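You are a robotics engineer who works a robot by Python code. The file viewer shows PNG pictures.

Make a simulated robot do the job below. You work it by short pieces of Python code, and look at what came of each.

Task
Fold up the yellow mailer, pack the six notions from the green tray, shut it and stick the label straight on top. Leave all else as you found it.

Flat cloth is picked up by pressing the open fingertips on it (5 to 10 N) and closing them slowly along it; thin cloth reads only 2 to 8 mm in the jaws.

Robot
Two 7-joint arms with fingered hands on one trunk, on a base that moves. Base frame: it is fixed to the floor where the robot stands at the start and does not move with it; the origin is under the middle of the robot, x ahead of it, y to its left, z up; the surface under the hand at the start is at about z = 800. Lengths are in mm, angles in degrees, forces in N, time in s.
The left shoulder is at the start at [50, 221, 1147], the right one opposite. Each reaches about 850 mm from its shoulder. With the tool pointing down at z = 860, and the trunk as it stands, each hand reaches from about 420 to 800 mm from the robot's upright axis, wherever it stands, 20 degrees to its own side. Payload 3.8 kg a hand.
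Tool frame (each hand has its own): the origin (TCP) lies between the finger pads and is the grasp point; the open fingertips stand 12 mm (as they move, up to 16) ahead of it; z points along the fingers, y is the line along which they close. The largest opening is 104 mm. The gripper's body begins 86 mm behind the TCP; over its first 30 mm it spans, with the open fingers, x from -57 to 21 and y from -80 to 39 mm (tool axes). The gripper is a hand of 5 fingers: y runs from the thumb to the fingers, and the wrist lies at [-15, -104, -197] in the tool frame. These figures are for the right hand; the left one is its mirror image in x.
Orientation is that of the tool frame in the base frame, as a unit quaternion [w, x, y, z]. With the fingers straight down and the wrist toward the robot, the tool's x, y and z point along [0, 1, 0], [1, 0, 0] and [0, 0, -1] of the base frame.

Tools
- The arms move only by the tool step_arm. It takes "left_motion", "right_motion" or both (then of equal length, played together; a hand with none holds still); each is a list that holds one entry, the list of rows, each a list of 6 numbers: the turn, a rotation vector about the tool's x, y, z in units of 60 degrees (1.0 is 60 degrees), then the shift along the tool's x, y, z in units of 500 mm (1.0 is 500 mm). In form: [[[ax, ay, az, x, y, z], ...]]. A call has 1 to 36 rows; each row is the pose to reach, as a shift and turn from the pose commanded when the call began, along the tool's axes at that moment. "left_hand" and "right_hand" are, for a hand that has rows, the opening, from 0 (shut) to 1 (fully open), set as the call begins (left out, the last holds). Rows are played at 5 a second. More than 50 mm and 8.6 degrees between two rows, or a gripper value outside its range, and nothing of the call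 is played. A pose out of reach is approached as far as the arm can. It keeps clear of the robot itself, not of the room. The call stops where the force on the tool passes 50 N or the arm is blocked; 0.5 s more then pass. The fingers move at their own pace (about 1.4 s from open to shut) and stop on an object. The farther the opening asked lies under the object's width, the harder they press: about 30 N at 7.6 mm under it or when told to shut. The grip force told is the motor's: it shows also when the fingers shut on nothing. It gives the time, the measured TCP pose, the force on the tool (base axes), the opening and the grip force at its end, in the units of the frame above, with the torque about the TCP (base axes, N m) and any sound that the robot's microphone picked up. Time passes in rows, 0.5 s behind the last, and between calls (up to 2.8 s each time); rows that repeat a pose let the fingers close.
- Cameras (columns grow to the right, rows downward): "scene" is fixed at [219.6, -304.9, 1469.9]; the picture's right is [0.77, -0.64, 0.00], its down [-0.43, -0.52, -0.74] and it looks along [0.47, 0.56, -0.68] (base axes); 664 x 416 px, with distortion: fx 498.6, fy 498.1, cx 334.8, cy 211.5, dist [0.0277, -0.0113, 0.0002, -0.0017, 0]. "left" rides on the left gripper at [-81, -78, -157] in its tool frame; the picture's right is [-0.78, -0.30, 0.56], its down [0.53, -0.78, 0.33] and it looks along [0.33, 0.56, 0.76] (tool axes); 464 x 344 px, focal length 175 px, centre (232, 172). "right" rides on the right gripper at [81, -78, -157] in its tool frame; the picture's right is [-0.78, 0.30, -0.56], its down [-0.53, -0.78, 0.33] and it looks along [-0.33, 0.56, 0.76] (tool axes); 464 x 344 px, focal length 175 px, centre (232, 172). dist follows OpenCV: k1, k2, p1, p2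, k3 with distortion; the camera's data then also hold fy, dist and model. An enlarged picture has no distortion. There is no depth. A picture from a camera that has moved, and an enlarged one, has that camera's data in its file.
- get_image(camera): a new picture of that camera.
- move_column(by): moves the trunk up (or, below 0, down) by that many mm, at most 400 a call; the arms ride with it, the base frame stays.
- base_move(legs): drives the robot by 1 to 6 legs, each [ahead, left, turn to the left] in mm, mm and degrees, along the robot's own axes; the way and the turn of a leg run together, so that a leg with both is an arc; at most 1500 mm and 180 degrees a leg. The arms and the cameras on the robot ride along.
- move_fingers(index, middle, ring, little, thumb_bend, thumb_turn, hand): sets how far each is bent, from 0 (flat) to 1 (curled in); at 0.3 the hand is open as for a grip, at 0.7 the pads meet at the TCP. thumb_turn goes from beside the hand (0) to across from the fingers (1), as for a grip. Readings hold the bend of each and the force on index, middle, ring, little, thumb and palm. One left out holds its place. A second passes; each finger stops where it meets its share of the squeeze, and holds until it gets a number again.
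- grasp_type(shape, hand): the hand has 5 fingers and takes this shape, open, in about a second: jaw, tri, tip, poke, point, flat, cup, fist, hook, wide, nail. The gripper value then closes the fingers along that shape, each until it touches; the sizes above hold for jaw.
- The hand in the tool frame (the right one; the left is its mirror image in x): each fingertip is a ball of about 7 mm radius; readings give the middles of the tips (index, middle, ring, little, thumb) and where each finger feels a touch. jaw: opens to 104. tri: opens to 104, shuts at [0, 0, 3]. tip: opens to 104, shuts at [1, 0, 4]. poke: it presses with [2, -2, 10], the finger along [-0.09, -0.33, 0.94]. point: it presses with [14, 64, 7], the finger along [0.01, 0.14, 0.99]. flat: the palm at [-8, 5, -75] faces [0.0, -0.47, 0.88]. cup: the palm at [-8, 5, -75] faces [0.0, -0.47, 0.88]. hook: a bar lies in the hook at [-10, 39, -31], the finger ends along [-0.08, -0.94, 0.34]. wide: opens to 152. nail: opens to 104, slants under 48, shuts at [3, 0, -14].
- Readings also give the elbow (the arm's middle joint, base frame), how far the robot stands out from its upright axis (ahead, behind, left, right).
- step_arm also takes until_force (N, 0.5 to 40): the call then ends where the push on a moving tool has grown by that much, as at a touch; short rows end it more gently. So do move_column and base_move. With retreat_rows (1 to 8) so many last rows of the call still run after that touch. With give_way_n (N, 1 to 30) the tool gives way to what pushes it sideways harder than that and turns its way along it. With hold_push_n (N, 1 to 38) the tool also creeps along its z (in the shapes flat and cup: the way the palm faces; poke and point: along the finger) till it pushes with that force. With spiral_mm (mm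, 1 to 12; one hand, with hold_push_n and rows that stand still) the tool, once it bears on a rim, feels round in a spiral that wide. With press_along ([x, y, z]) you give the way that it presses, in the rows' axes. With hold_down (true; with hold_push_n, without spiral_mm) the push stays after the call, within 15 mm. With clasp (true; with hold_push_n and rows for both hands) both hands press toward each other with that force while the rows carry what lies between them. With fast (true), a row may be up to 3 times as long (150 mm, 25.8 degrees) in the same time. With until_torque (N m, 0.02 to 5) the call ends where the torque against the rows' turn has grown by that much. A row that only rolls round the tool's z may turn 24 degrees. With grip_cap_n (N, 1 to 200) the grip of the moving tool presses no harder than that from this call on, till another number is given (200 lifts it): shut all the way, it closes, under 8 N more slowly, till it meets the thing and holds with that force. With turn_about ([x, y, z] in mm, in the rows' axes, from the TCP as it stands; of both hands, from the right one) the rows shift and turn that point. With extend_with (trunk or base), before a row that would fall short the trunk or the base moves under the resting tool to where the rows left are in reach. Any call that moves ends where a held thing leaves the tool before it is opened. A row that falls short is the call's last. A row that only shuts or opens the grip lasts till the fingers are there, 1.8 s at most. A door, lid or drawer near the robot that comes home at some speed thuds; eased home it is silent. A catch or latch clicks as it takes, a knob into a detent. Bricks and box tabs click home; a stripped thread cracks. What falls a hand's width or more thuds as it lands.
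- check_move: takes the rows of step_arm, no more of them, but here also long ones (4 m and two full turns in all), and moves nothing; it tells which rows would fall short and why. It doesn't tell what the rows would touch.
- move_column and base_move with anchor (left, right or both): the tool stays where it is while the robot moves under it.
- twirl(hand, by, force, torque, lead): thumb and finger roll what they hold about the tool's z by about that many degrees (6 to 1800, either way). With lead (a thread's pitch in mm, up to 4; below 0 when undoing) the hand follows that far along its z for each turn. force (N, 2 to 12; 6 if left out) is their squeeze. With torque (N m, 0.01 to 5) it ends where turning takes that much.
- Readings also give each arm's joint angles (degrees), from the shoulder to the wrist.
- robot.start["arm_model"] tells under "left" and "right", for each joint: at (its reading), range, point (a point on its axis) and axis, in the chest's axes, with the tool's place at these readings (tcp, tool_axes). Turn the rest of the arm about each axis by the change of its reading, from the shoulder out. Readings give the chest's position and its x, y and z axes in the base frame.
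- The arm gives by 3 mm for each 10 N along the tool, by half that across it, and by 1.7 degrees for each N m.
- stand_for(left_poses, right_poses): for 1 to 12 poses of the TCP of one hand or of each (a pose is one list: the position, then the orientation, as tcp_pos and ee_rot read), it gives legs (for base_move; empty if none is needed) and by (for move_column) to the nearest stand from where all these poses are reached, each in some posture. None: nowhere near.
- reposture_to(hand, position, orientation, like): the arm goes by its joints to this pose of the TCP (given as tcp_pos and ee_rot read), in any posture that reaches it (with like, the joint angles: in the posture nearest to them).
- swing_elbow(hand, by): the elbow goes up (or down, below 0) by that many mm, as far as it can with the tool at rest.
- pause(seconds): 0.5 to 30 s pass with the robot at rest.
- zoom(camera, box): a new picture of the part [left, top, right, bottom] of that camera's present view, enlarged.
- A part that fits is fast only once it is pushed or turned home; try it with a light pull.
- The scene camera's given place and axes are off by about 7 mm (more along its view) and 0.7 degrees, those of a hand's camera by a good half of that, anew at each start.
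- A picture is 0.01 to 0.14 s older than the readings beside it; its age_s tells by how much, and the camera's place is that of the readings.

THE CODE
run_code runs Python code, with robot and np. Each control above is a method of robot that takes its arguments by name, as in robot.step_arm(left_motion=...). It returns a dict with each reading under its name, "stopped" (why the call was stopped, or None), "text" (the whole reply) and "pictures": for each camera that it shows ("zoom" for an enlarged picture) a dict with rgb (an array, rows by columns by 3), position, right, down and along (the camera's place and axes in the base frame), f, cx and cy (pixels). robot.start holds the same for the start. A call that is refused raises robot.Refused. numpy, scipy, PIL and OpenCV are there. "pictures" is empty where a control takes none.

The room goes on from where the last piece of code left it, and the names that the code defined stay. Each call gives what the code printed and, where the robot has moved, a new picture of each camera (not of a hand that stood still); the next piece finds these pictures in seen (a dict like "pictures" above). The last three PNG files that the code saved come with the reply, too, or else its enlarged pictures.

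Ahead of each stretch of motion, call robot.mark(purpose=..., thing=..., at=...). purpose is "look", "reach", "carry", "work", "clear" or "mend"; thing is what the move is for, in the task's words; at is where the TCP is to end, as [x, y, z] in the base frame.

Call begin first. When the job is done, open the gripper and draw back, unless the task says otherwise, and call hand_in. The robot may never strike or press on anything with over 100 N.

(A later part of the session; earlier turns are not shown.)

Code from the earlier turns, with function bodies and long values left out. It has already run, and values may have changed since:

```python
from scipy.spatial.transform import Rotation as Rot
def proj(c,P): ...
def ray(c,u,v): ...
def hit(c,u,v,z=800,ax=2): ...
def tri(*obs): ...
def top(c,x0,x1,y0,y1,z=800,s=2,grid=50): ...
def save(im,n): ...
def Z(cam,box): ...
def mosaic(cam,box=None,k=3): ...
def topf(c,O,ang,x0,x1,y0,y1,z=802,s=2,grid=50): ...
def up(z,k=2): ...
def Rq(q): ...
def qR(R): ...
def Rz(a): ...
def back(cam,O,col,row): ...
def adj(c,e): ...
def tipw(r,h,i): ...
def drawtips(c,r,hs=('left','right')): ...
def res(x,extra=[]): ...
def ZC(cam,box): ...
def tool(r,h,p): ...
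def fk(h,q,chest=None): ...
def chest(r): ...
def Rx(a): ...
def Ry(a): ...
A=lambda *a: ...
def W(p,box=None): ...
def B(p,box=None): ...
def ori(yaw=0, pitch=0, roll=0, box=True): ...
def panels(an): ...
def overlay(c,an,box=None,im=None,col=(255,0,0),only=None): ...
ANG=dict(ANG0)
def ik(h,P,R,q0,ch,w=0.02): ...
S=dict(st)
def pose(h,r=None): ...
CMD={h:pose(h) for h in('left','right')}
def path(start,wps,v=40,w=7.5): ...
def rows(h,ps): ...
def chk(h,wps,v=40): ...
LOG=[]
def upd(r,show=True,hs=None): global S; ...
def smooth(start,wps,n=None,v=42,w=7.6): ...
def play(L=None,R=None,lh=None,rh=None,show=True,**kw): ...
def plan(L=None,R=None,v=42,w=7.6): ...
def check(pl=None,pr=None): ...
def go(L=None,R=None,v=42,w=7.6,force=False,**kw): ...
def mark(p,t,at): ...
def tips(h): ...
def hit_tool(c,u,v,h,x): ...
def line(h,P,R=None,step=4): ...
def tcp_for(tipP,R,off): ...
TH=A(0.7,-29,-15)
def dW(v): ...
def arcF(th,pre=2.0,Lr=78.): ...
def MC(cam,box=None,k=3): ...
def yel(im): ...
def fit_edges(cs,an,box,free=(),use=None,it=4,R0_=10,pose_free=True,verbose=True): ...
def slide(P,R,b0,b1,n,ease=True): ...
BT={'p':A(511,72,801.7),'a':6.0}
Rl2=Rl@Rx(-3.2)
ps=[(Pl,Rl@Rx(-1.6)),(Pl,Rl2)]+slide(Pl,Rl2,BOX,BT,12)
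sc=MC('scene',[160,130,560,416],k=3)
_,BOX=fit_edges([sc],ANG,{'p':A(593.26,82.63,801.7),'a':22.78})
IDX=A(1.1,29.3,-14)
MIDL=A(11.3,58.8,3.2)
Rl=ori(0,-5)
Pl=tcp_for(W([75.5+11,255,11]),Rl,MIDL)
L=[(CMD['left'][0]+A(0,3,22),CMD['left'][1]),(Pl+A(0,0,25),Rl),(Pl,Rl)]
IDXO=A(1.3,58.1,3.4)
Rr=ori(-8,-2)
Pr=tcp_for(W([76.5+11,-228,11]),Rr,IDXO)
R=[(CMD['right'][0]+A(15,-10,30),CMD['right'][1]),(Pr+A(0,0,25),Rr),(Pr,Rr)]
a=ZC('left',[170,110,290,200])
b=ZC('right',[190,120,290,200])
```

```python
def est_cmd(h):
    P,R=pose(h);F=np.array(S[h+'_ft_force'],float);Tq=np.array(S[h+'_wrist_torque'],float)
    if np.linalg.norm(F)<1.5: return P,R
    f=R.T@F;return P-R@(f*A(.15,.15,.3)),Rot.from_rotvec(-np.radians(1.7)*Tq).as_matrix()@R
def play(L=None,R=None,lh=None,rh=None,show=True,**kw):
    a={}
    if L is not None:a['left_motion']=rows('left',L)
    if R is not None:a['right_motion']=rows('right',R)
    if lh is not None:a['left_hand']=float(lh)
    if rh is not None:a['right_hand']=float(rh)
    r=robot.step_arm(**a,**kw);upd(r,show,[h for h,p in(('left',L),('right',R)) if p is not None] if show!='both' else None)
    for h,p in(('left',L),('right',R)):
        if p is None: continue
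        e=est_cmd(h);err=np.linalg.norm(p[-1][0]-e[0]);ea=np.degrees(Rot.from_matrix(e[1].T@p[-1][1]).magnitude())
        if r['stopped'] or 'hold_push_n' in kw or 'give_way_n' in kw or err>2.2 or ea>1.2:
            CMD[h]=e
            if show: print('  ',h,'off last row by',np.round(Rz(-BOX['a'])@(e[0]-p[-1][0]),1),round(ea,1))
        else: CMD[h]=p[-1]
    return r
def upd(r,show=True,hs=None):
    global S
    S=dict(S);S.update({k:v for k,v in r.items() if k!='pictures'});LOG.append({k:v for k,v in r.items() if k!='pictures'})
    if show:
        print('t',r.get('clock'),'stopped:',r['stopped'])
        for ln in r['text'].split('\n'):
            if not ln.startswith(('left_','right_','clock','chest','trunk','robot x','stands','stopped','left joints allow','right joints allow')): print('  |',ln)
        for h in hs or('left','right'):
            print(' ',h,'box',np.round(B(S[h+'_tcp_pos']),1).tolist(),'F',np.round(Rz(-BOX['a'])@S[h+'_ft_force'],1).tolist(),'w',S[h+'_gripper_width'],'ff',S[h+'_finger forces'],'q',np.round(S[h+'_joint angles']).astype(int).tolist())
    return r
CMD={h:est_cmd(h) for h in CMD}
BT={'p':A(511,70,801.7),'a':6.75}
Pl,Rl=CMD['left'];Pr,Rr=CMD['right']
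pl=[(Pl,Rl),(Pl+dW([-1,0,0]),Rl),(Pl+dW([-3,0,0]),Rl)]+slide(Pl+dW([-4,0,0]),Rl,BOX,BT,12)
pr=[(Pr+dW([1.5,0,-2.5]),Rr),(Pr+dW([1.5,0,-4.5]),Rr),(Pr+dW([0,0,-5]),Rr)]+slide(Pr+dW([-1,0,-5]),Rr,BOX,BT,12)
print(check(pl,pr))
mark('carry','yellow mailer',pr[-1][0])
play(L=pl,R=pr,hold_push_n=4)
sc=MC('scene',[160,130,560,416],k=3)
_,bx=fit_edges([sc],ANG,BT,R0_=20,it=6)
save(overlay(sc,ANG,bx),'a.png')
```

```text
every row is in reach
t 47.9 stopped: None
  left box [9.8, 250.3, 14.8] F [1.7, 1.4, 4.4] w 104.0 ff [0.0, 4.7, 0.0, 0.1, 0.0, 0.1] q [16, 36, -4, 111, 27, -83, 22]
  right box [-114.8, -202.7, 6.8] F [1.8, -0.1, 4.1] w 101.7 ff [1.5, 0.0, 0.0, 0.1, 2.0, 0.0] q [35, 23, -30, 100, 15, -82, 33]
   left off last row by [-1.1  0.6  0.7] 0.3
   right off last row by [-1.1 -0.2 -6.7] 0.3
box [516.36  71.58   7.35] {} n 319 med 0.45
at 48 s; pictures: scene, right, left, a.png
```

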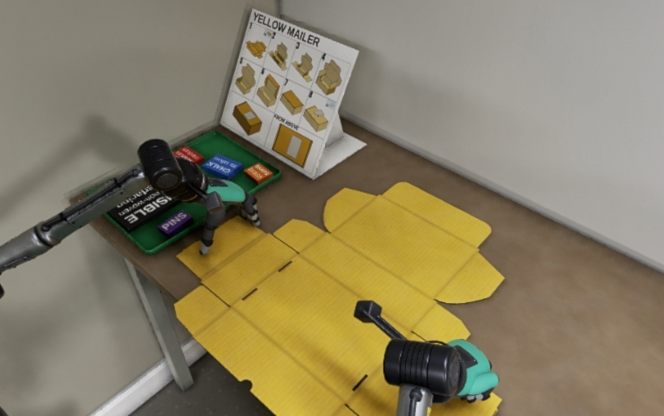

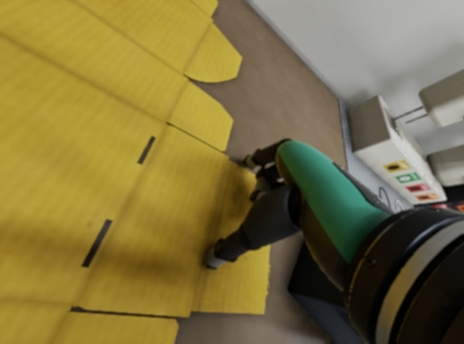

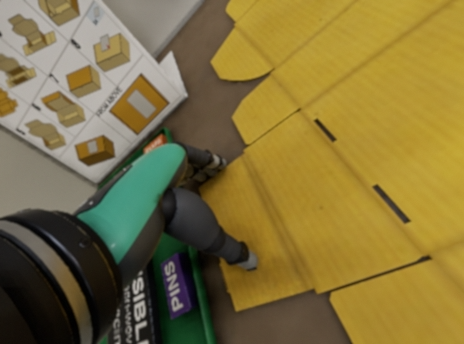

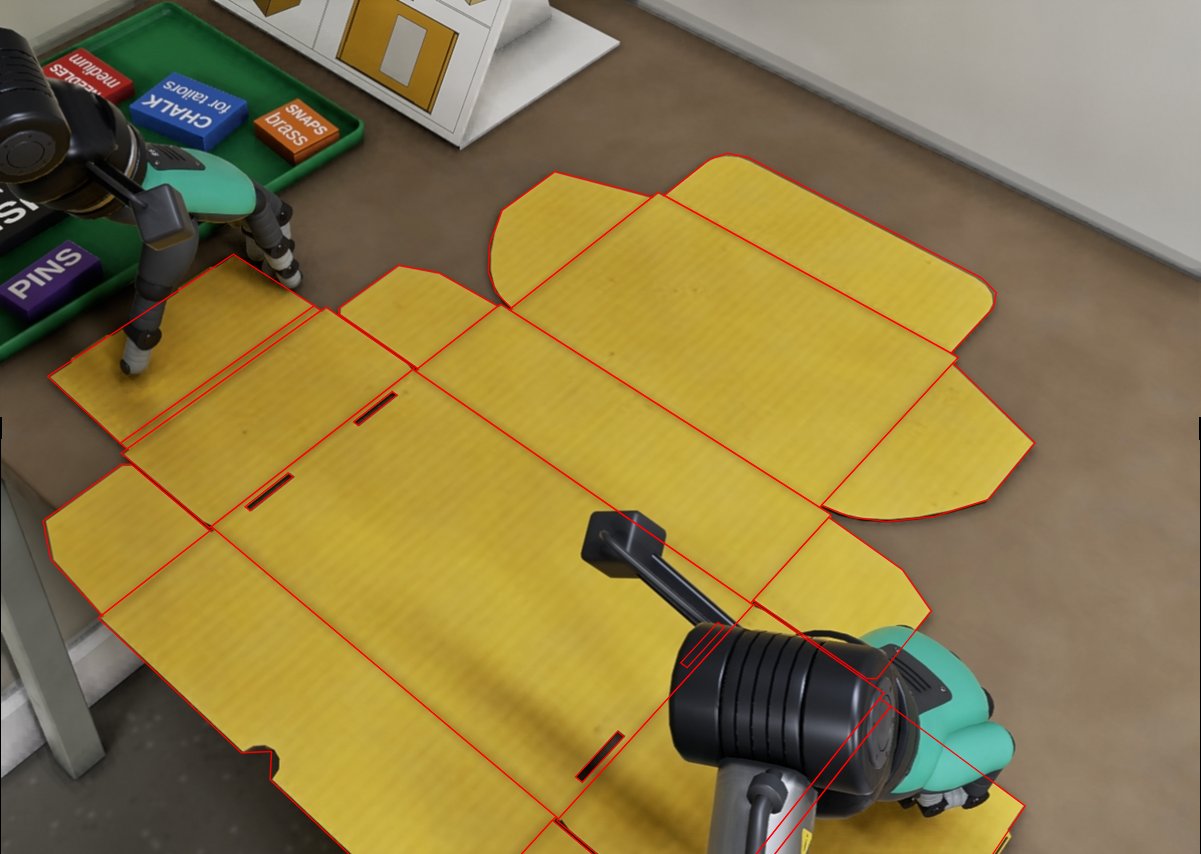

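```python
BOX=bx
Rr=ori(12,25)
pre=tcp_for(W([-178,-45,-13]),Rr,TH);ins=tcp_for(W([-148,-45,-13]),Rr,TH)
Pr0,Rr0=CMD['right'];Pl0,Rl0=CMD['left']
R=[(Pr0+A(0,0,28),Rr0),(tcp_for(W([-150,-80,55]),ori(10,15),TH),ori(10,15)),(tcp_for(W([-180,-50,20]),Rr,TH),Rr),(pre,Rr)]
HL=(W([32,95,17]),ori(-62,-1.2))
L=[(Pl0+A(0,0,25),Rl0),(HL[0]+A(0,0,22),HL[1]),HL]
pl,pr=plan(L,R);print(len(pl),check(pl,pr))
q,e=ik('right',pre,Rr,np.array(S['right_joint angles']),chest(S));print(np.round(q),e,np.round(fk('right',q,chest(S))[2][[3,5]]))
print([np.round(B(pre+Rr@v),1) for v in(TH,IDX)])
```

```text
11 every row is in reach
[  5.  29. -55. 129. -31. -57.  52.] 0.015784094074071733 [[  53. -344.  881.]
 [ 214.  -59.  922.]]
[array([-178.,  -45.,  -13.]), array([-126. ,  -33.5,   10.7])]
at 48 s; pictures: scene
```

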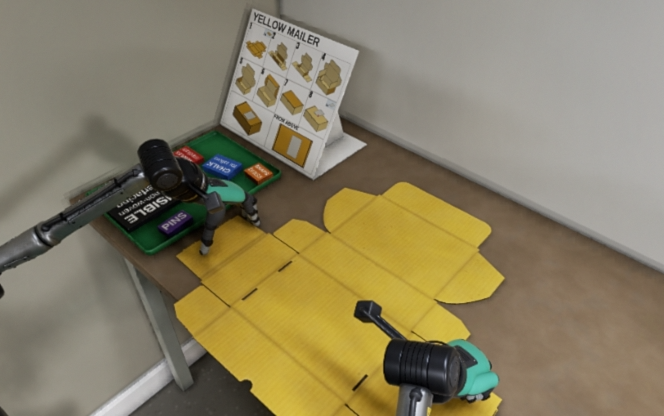

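```python
Rr=ori(12,28)
pre=tcp_for(W([-176,-45,-12.5]),Rr,TH)
R=[(Pr0+A(0,0,28),Rr0),(tcp_for(W([-150,-80,55]),ori(10,15),TH),ori(10,15)),(tcp_for(W([-178,-50,20]),Rr,TH),Rr),(pre,Rr)]
mark('reach','front wall of the mailer',pre)
go(L,R,rh=0.42)
mark('work','yellow mailer',W([32,95,10]))
play(L=[CMD['left']]*3,hold_push_n=14,hold_down=True)
print(tips('left'),tips('right'))
b=ZC('right',[150,130,300,280]);save(up(b),'a.png')
```

```text
t 50.8 stopped: None
  left box [31.7, 96.1, 19.2] F [0.1, 0.6, 0.1] w 104.0 ff [0.0, 0.1, 0.1, 0.0, 0.0, 0.1] q [35, 31, -21, 96, 58, -79, -31]
  right box [-143.8, -38.7, -12.3] F [-0.5, -0.6, 0.2] w 44.1 ff [0.0, 0.1, 0.0, 0.1, 0.0, 0.0] q [5, 30, -55, 129, -34, -55, 54]
   left off last row by [-0.3  1.1  2.2] 0.6
t 51.6 stopped: None
  left box [32.2, 96.1, 11.2] F [-1.3, 2.2, 11.7] w 104.0 ff [0.1, 12.1, 0.0, 0.1, 0.1, 0.0] q [34, 31, -21, 95, 58, -77, -32]
   left off last row by [  0.7  -0.4 -11.5] 0.4
[[ 54.6  40.8   8.3]
 [ 69.7  49.2   7.1]
 [ 84.9  56.6  11.6]
 [ 96.6  65.4  30.1]
 [  4.2 149.4   9.5]] [[-126.2  -32.8   13.3]
 [-166.8  -51.5   27.9]
 [-170.   -68.6   34.4]
 [-171.1  -81.4   38.3]
 [-177.4  -42.8  -12.2]]
at 52 s; pictures: scene, right, left, a.png
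```

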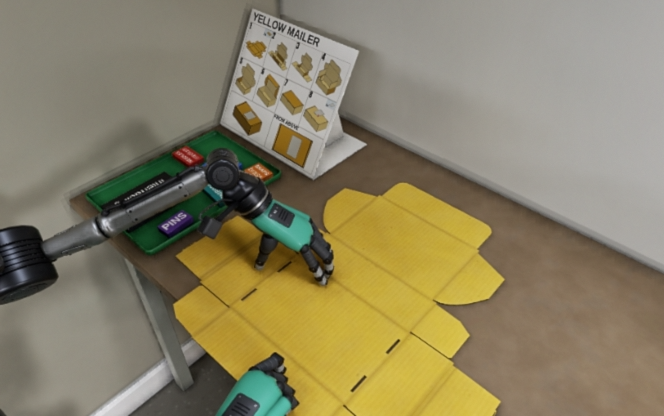

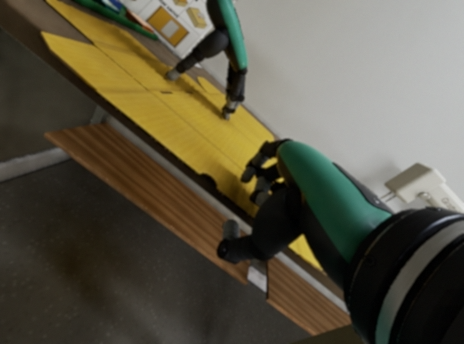

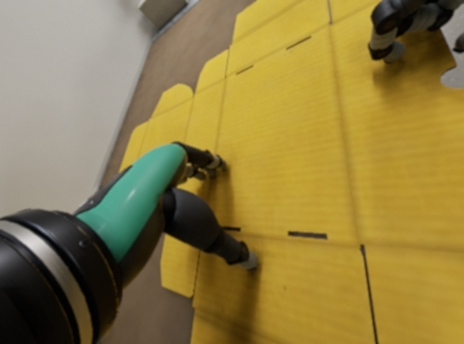

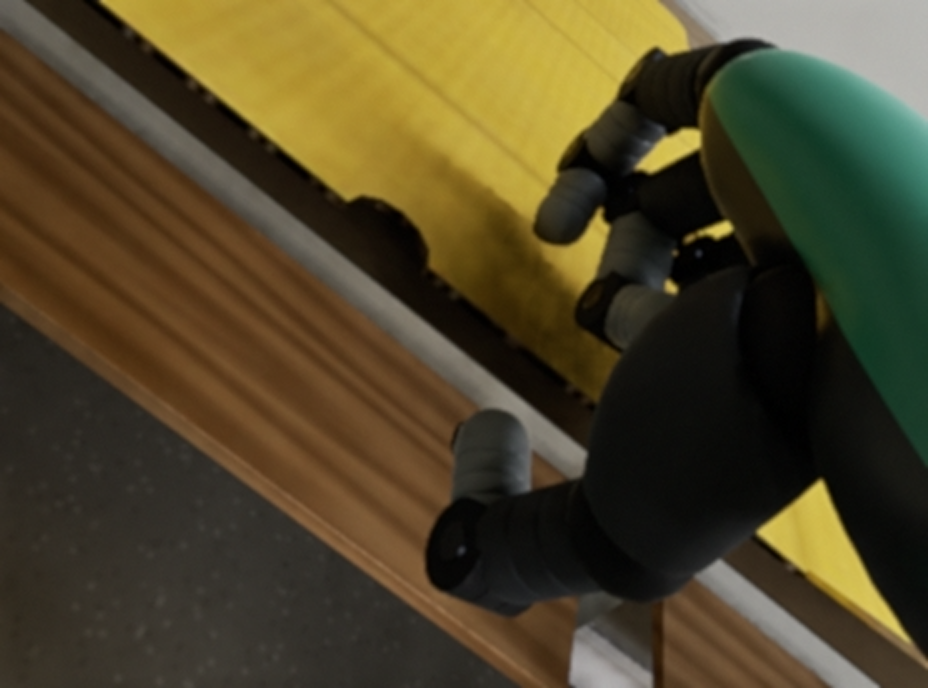

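```python
Pl,Rl=CMD['left']
play(L=[(Pl,Rl@Rx(-1.3))]*2,hold_push_n=15,hold_down=True)
def cF(th,u,Y,d=10.): t=np.radians(th);return A(-79.7-u*np.cos(t)-d*np.sin(t),Y,u*np.sin(t)-d*np.cos(t))
def rF(th): return ori(12,28-18*min(1,th/90))
ps=[(tcp_for(W([X,-40,-12.5]),Rr,TH),Rr) for X in(-167,-156,-149.5)]
for th,u in((3,68),(10,66),(20,63),(32,61),(45,60),(58,60)): ps.append((tcp_for(W(cF(th,u,-36)),rF(th),TH),rF(th)))
mark('work','front wall of the mailer',ps[-1][0])
play(R=ps,show='both')
print(tips('right'))
sc=MC('scene',[160,170,560,416],k=3)
an,bx=fit_edges([sc],dict(ANG,F=58),BOX,free=('F','eFL'),R0_=10)
save(overlay(sc,an,bx),'a.png')
```

```text
t 52.5 stopped: None
  left box [33.2, 94.5, 11.1] F [-0.8, 1.8, 11.6] w 103.9 ff [0.0, 10.3, 0.0, 0.0, 1.4, 0.0] q [33, 31, -20, 96, 59, -76, -34]
   left off last row by [ 0.9 -1.5 -0.1] 0.7
t 54.8 stopped: None
  left box [34.1, 95.9, 14.4] F [1.8, 2.3, 15.6] w 95.5 ff [0.0, 6.6, 0.0, 0.0, 9.0, 0.1] q [34, 31, -20, 96, 58, -77, -33]
  right box [-91.7, -30.3, 40.6] F [-5.1, -3.1, -3.3] w 43.5 ff [0.0, 0.0, 0.0, 0.0, 5.7, 0.0] q [21, 20, -50, 126, -8, -75, 37]
   right off last row by [-2.5  0.2  1.9] 0.6
[[ -68.9  -24.6   61.8]
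 [-105.9  -42.8   84.6]
 [-107.6  -59.6   92.3]
 [-107.8  -72.1   96.9]
 [-123.7  -37.2   46.5]]
box [523.42  67.81   9.59] {'F': np.float64(45.2), 'eFL': np.float64(6.7)} n 176 med 0.56
at 55 s; pictures: scene, right, left, a.png
```

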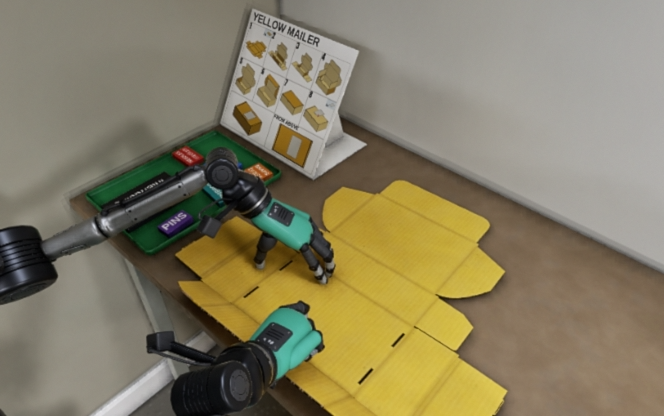

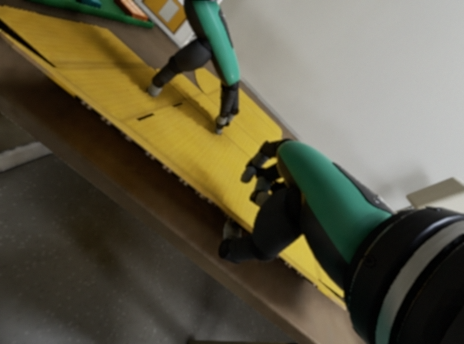

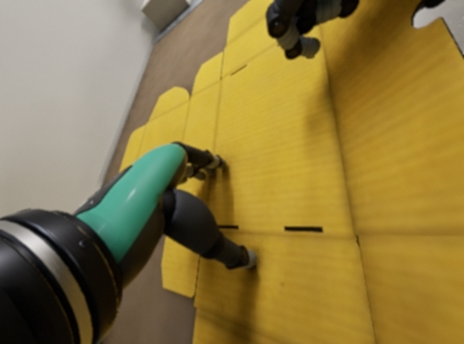

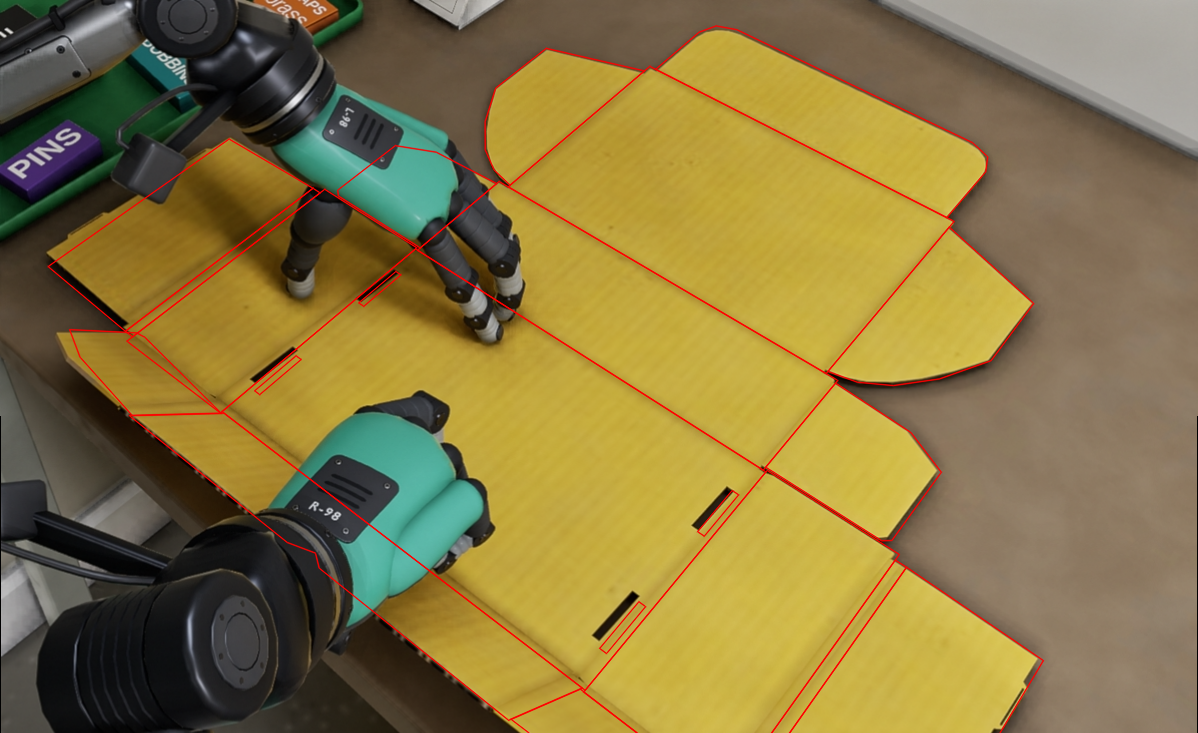

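```python
CMD['left']=est_cmd('left');Pl,Rl=CMD['left']
mark('work','yellow mailer',Pl)
play(L=[(Pl,Rl)]*4,hold_push_n=32,hold_down=True,show='both')
print(tips('left'),tips('right'))
sc=MC('scene',[160,170,560,416],k=3)
an,bx=fit_edges([sc],dict(ANG,F=50),bx,free=('F',),R0_=10)
save(overlay(sc,an,bx),'a.png')
```

```text
t 56.3 stopped: None
  left box [34.3, 94.6, 11.1] F [0.4, 2.1, 27.9] w 95.9 ff [0.0, 15.8, 0.0, 0.0, 12.3, 0.1] q [33, 31, -20, 95, 58, -76, -34]
  right box [-92.1, -28.8, 41.6] F [-2.8, -0.6, -6.2] w 43.5 ff [0.1, 0.1, 0.0, 0.0, 4.8, 0.1] q [21, 19, -50, 126, -8, -74, 38]
   left off last row by [ 0.5 -1.4 -7. ] 0.4
[[ 56.9  39.3   9.6]
 [ 71.6  45.2   9.2]
 [ 87.   55.2  13. ]
 [ 98.5  64.3  31.5]
 [  4.9 147.3   9.3]] [[ -69.4  -23.2   62.9]
 [-106.6  -41.3   85.5]
 [-108.4  -58.1   93.2]
 [-108.7  -70.7   97.8]
 [-123.6  -34.4   47.4]]
box [519.64  70.29   8.33] {'F': np.float64(52.7)} n 213 med 0.55
at 56 s; pictures: scene, left, a.png
```

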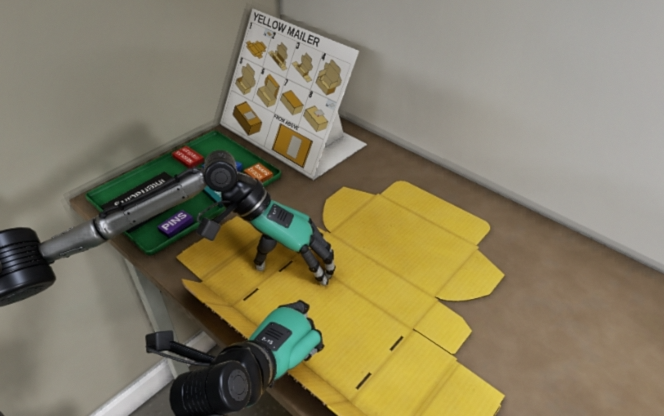

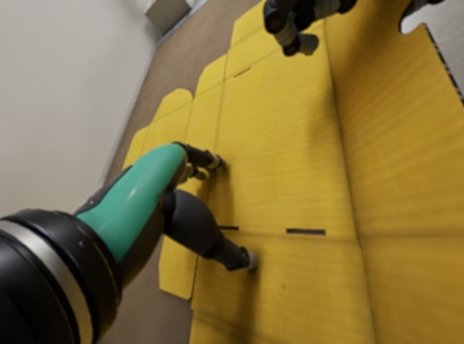

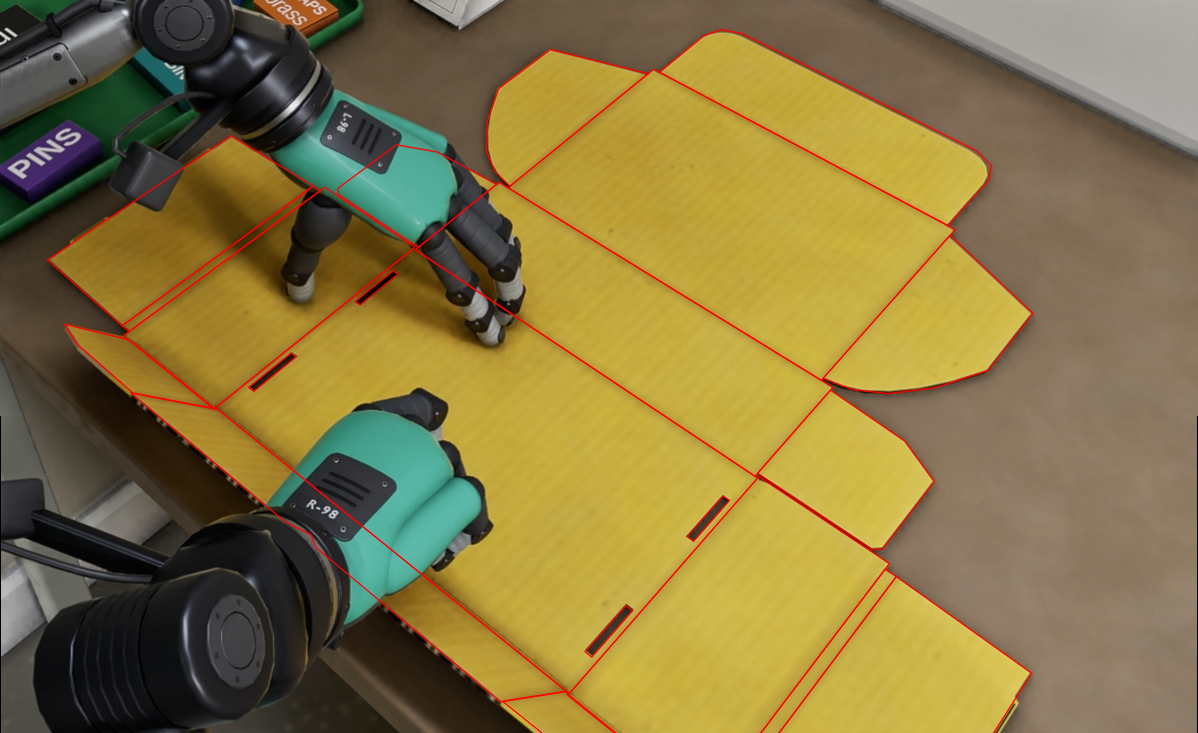

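```python
BOX=bx;CMD['right']=est_cmd('right')
ps=[(tcp_for(W(cF(th,u,-33)),rF(th),TH),rF(th)) for th,u in((62,64),(72,63),(82,62),(92,62),(102,62),(112,62),(121,62))]
mark('work','front wall of the mailer',ps[-1][0])
play(R=ps,show='both')
print(tips('right'))
sc=MC('scene',[160,170,560,416],k=3)
an,bx=fit_edges([sc],dict(ANG,F=118),BOX,free=('F',),R0_=10)
save(overlay(sc,an,bx),'a.png')
```

```text
t 58.3 stopped: None
  left box [32.5, 94.7, 10.8] F [1.1, 1.3, 29.5] w 95.9 ff [0.0, 16.8, 0.0, 0.0, 12.9, 0.1] q [33, 31, -20, 95, 58, -75, -34]
  right box [-24.9, -27.8, 48.3] F [-4.0, 0.6, -0.3] w 43.9 ff [0.0, 0.0, 0.0, 0.0, 3.5, 0.0] q [33, 12, -45, 110, 4, -78, 32]
[[ 1.000e-01 -2.220e+01  6.680e+01]
 [-3.460e+01 -3.900e+01  9.380e+01]
 [-3.590e+01 -5.560e+01  1.020e+02]
 [-3.580e+01 -6.810e+01  1.069e+02]
 [-5.680e+01 -3.450e+01  5.740e+01]]
box [520.1   69.49   8.78] {'F': np.float64(121.8)} n 248 med 0.38
at 58 s; pictures: scene, right, a.png
```

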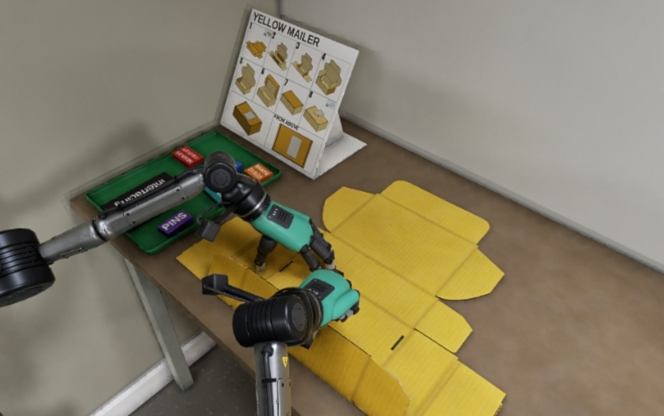

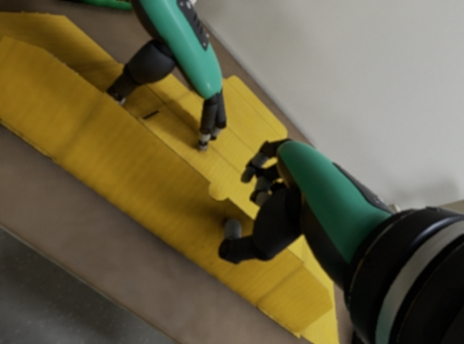

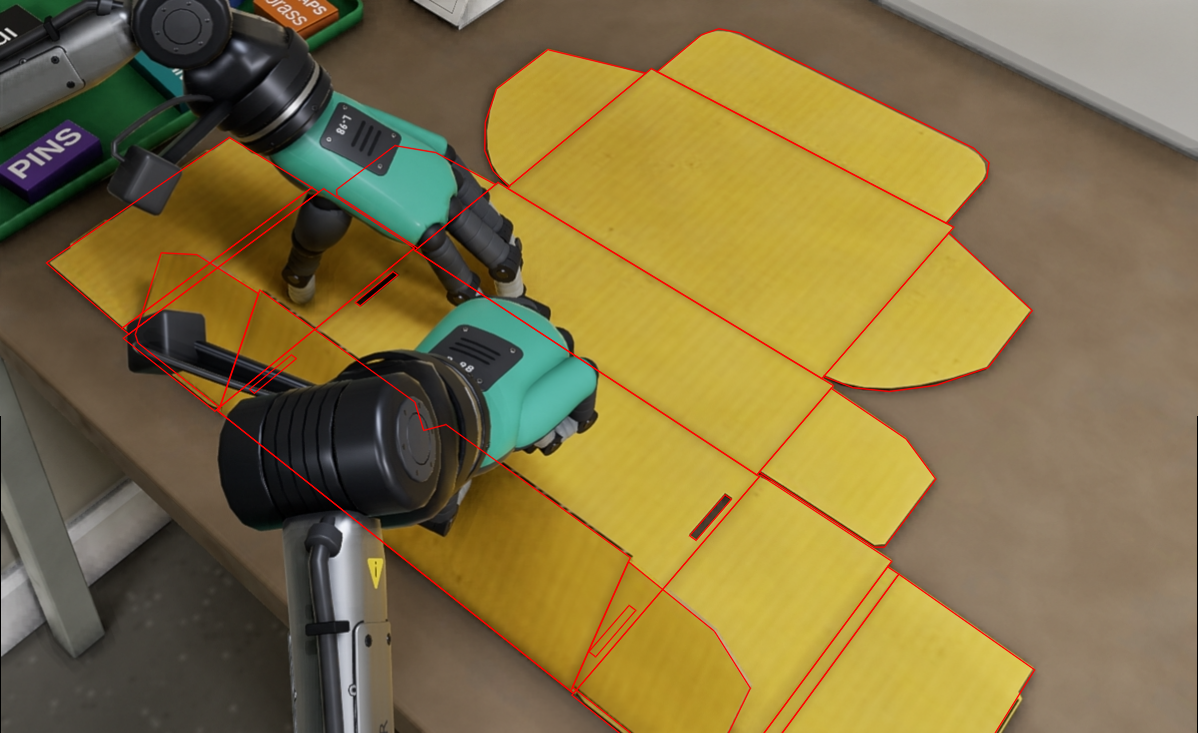

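```python
np.set_printoptions(suppress=True,linewidth=160)
BOX=bx
ps=[(tcp_for(W(cF(th,u,-33)),rF(90),TH),rF(90)) for th,u in((108,62),(94,62),(82,62))]
mark('clear','front wall of the mailer',ps[-1][0])
play(R=ps,show='both')
sc=MC('scene',[160,170,560,416],k=3)
an,bx=fit_edges([sc],dict(ANG,F=88),BOX,free=('F',),R0_=14)
save(overlay(sc,an,bx),'a.png')
```

```text
t 60.1 stopped: None
  left box [33.2, 95.1, 10.9] F [0.5, 1.3, 32.1] w 95.9 ff [0.0, 19.0, 0.0, 0.0, 12.7, 0.1] q [33, 31, -20, 95, 58, -75, -34]
  right box [-65.0, -28.7, 46.5] F [-1.4, -0.3, 0.1] w 44.0 ff [0.1, 0.0, 0.0, 0.0, 1.8, 0.1] q [29, 15, -46, 119, 2, -81, 33]
   right off last row by [ 2.6 -1.5 -3.8] 0.5
box [520.19  69.5    8.85] {'F': np.float64(80.8)} n 440 med 0.51
at 60 s; pictures: scene, right, a.png
```

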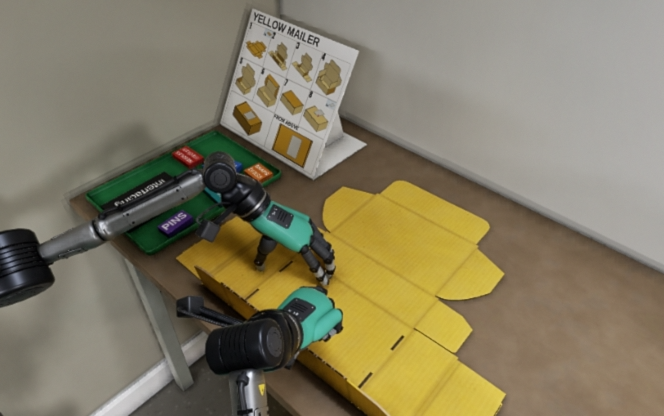

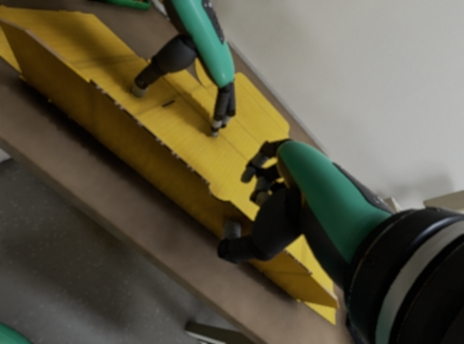

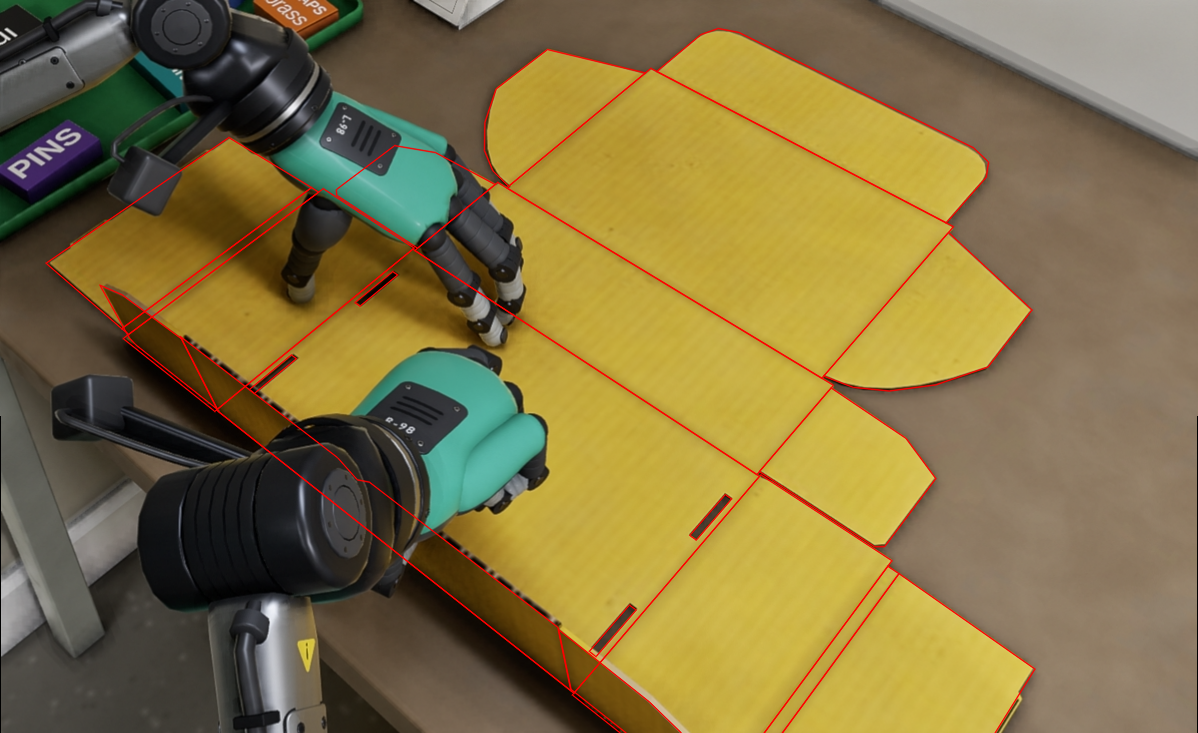

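```python
BOX=bx;print(tips('left'))
ps=[(tcp_for(W(cF(th,u,-35)),rF(90),TH),rF(90)) for th,u in((92,62),(108,62),(124,62),(140,61),(153,60),(163,60),(170,60))]
mark('work','front wall of the mailer',ps[-1][0])
play(R=ps,show='both');print(tips('right')[4])
upd(robot.pause(seconds=2.0))
sc=MC('scene',[160,170,560,416],k=3)
an,bx=fit_edges([sc],dict(ANG,F=168),BOX,free=('F',),R0_=6)
save(overlay(sc,an,bx),'a.png')
```

```text
[[ 54.4  39.2  10. ]
 [ 70.   45.7   9. ]
 [ 84.9  54.3  13.6]
 [ 96.4  63.3  32.2]
 [  6.1 149.9   8.6]]
t 62.2 stopped: None
  left box [31.2, 95.7, 10.3] F [6.7, 1.8, 30.8] w 94.4 ff [0.0, 18.3, 0.1, 0.0, 12.9, 0.1] q [33, 31, -20, 95, 58, -74, -34]
  right box [-0.5, -25.2, 31.3] F [-27.0, -7.0, 38.3] w 43.3 ff [0.0, 0.0, 0.0, 0.1, 47.8, 0.0] q [38, 12, -48, 102, 8, -72, 32]
   right off last row by [-3.7  5.3  8.7] 1.4
[-31.1 -32.1  42.3]
t 64.3 stopped: None
  left box [32.7, 96.8, 11.5] F [11.1, 2.4, 31.2] w 95.4 ff [0.1, 17.4, 0.0, 0.0, 12.7, 0.0] q [33, 31, -20, 95, 58, -74, -35]
  right box [0.5, -26.4, 31.7] F [-27.0, -7.5, 39.2] w 43.3 ff [0.1, 0.0, 0.0, 0.0, 47.5, 0.0] q [38, 12, -47, 102, 9, -72, 32]
box [524.79  70.55  10.43] {'F': np.float64(247.0)} n 198 med 0.3
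at 64 s; pictures: scene, right, a.png
```

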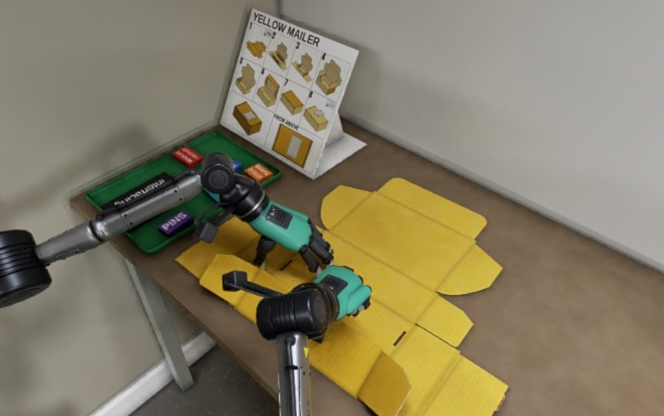

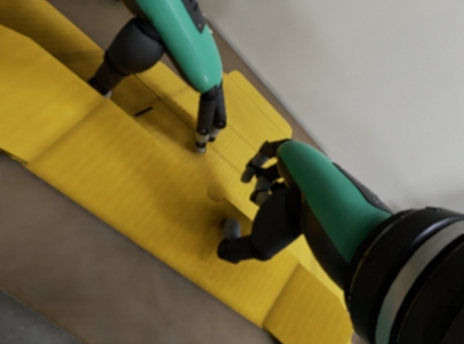

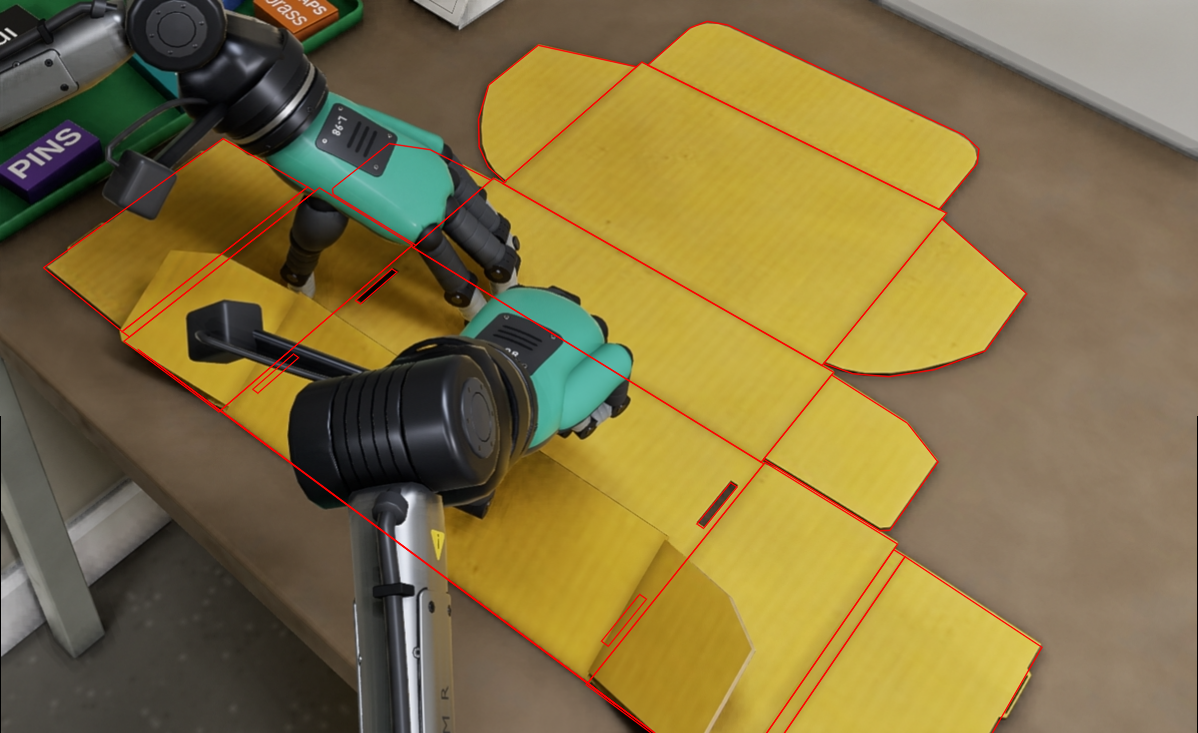

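```python
cl=ZC('left',[232,0,464,344]);cr=ZC('right',[0,0,340,344]);sc1=sc
BOX=bx
ps=[(tcp_for(W(cF(th,u,-35)),rF(90),TH),rF(90)) for th,u in((148,61),(136,61),(122,62),(106,62),(90,62))]
mark('clear','front wall of the mailer',ps[-1][0])
play(R=ps,show='both');print(tips('right')[4])
sc=MC('scene',[160,170,560,416],k=3)
an,bx=fit_edges([sc],dict(ANG,F=90),BOX,free=('F','eFL','eFR'),R0_=10)
save(overlay(sc,an,bx),'a.png');save(up(cl),'b.png');save(up(cr),'c.png')
```

```text
t 68.6 stopped: None
  left box [30.8, 95.9, 11.0] F [-1.9, 5.2, 34.5] w 98.3 ff [0.0, 23.5, 0.0, 0.0, 10.9, 0.1] q [32, 31, -19, 96, 59, -74, -34]
  right box [-53.9, -32.8, 45.3] F [-0.6, -0.4, -0.5] w 44.1 ff [0.0, 0.0, 0.0, 0.0, 0.5, 0.0] q [34, 17, -48, 115, 8, -79, 33]
   right off last row by [ 5.1 -3.6 -7. ] 1.2
[-85.6 -38.8  56.1]
box [525.4   70.53  10.42] {'F': np.float64(93.5), 'eFL': np.float64(-11.2), 'eFR': np.float64(-11.7)} n 253 med 0.31
at 69 s; pictures: scene, right, left, a.png, b.png, c.png
```

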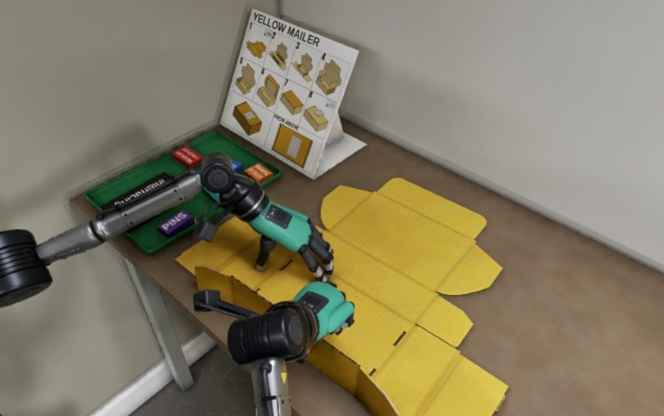

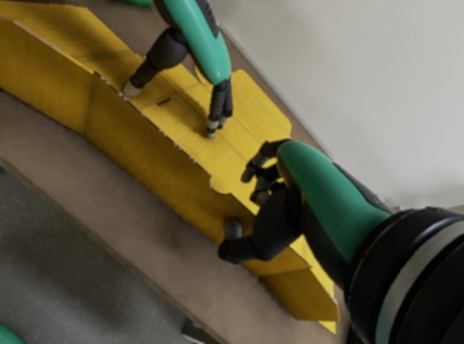

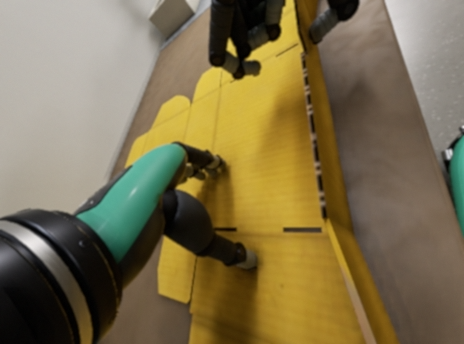

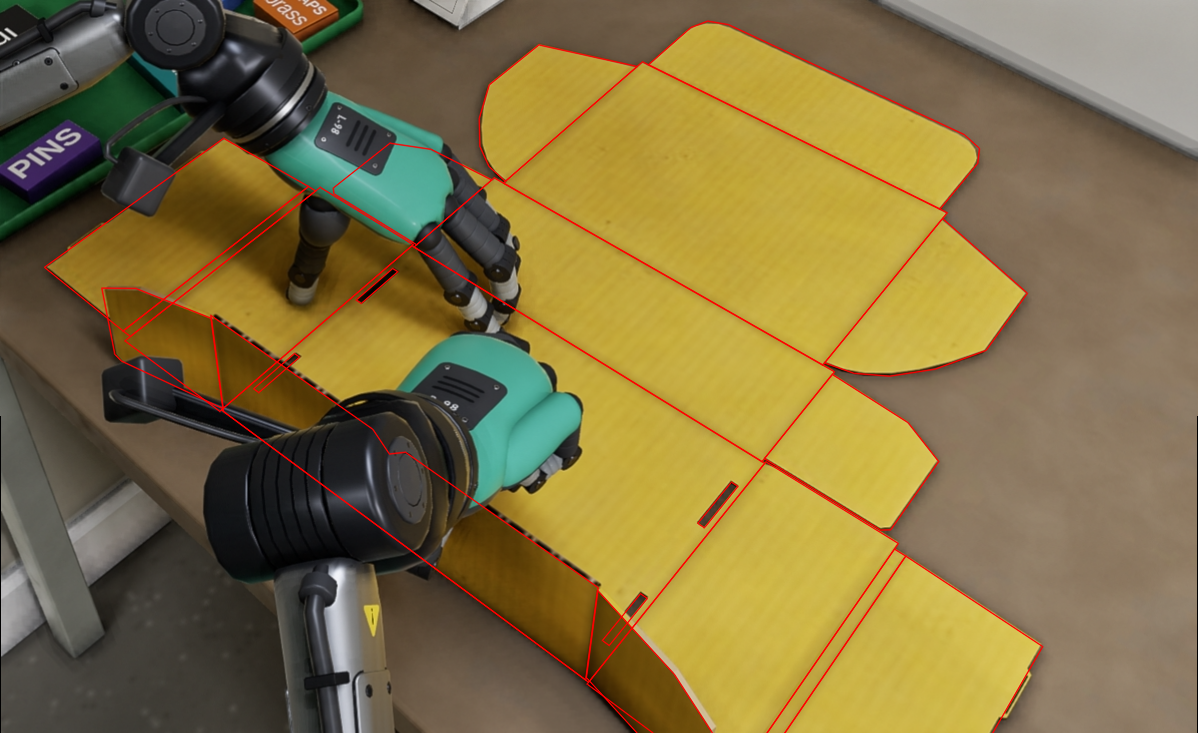

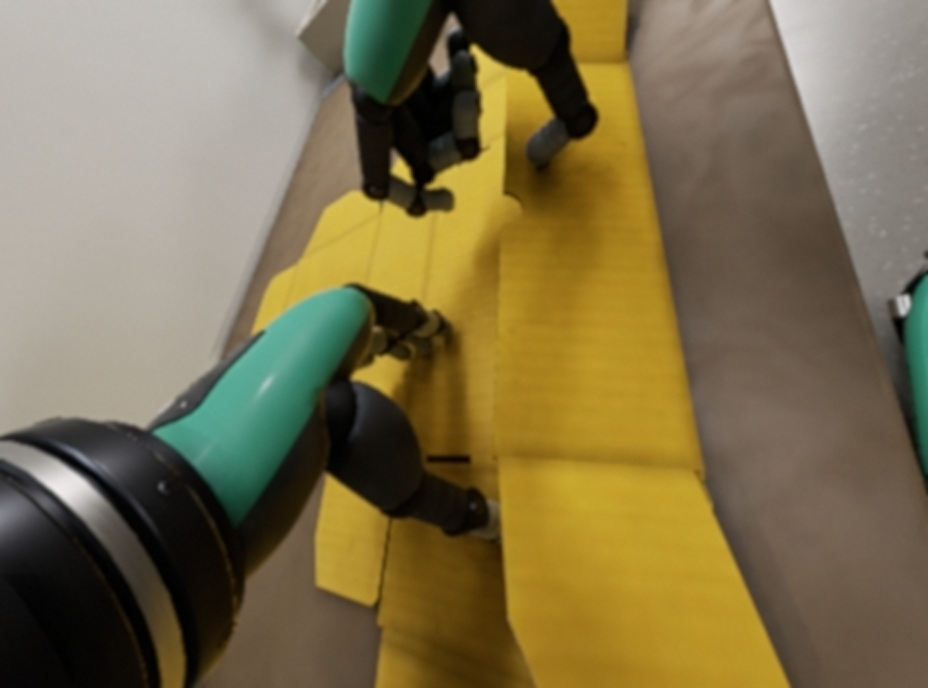

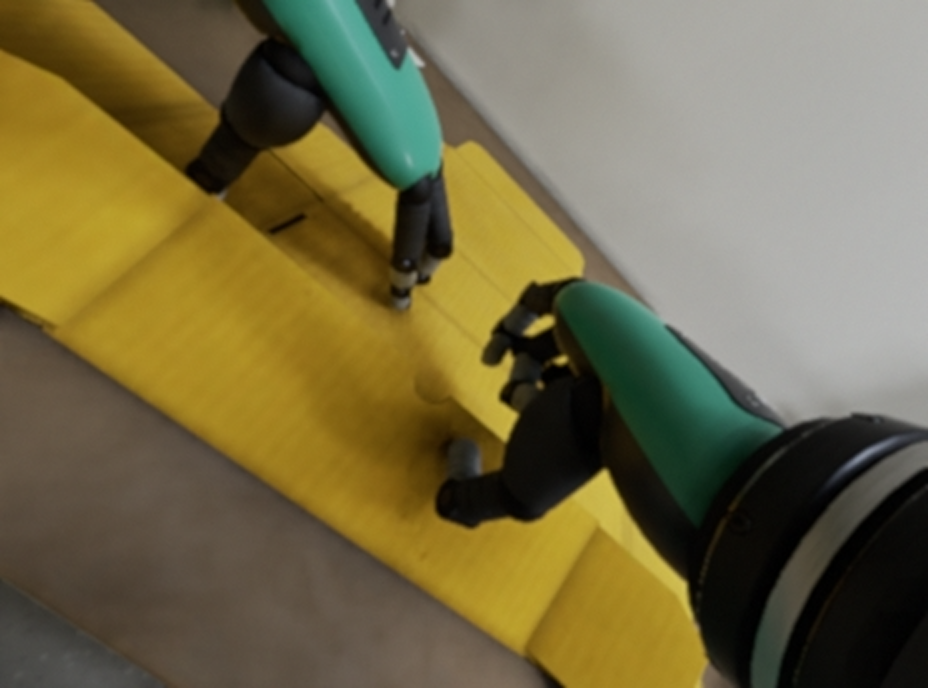

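```python
BOX=bx;ANG.update(F=88,eFL=-11,eFR=-11)
PIN=A(2,0,-14)
Rr=ori(3,10);Pr=tcp_for(W([-80.5,-36,63]),Rr,PIN)
mark('reach','front wall of the mailer',Pr)
play(R=path(CMD['right'],[(Pr,Rr,6)])+[(Pr,Rr)]*2,rh=0,grip_cap_n=14)
print(tips('right'))
CMD['left']=est_cmd('left');Pl,Rl=CMD['left']
T=(W([70,300,75]),ori(-80,5))
mark('reach','back wall of the mailer',T[0])
go(L=[(Pl+A(0,0,40),Rl),T])
upd(robot.grasp_type(shape='flat',hand='left'),hs=['left']);print(S['left_fingertips'],S['left_bend'])
```

```text
t 70.5 stopped: None
  right box [-79.4, -37.7, 49.3] F [0.6, 0.3, 0.5] w 18.4 ff [0.0, 0.0, 0.1, 0.0, 0.0, 0.0] q [30, 17, -49, 120, -2, -85, 41]
[[ -77.8  -33.1   63.4]
 [ -91.4  -46.6   95.7]
 [ -94.1  -63.3  103.2]
 [ -96.9  -74.   109.6]
 [-109.2  -37.8   59.3]]
t 72.6 stopped: None
  left box [70.1, 301.0, 69.8] F [0.8, -0.3, 0.4] w 103.9 ff [0.1, 0.0, 0.0, 0.1, 0.0, 0.1] q [46, 44, -9, 67, 82, -96, -72]
   left off last row by [ 0.1  1.  -5.2] 1.4
t 73.5 stopped: None
  left box [69.8, 300.5, 69.5] F [0.2, 0.1, 0.1] w 0.0 ff [0.0, 0.0, 0.1, 0.0, 0.0, 0.0] q [46, 44, -9, 67, 82, -96, -72]
[[-10.8, 91.2, -18.7], [9.8, 104.3, -16.5], [32.3, 93.8, -20.0], [53.7, 73.8, -33.6], [-48.2, 50.9, -43.7]] [0.04, 0.02, 0.03, 0.02, 0.33, 0.2]
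at 74 s; pictures: scene, right, left
```

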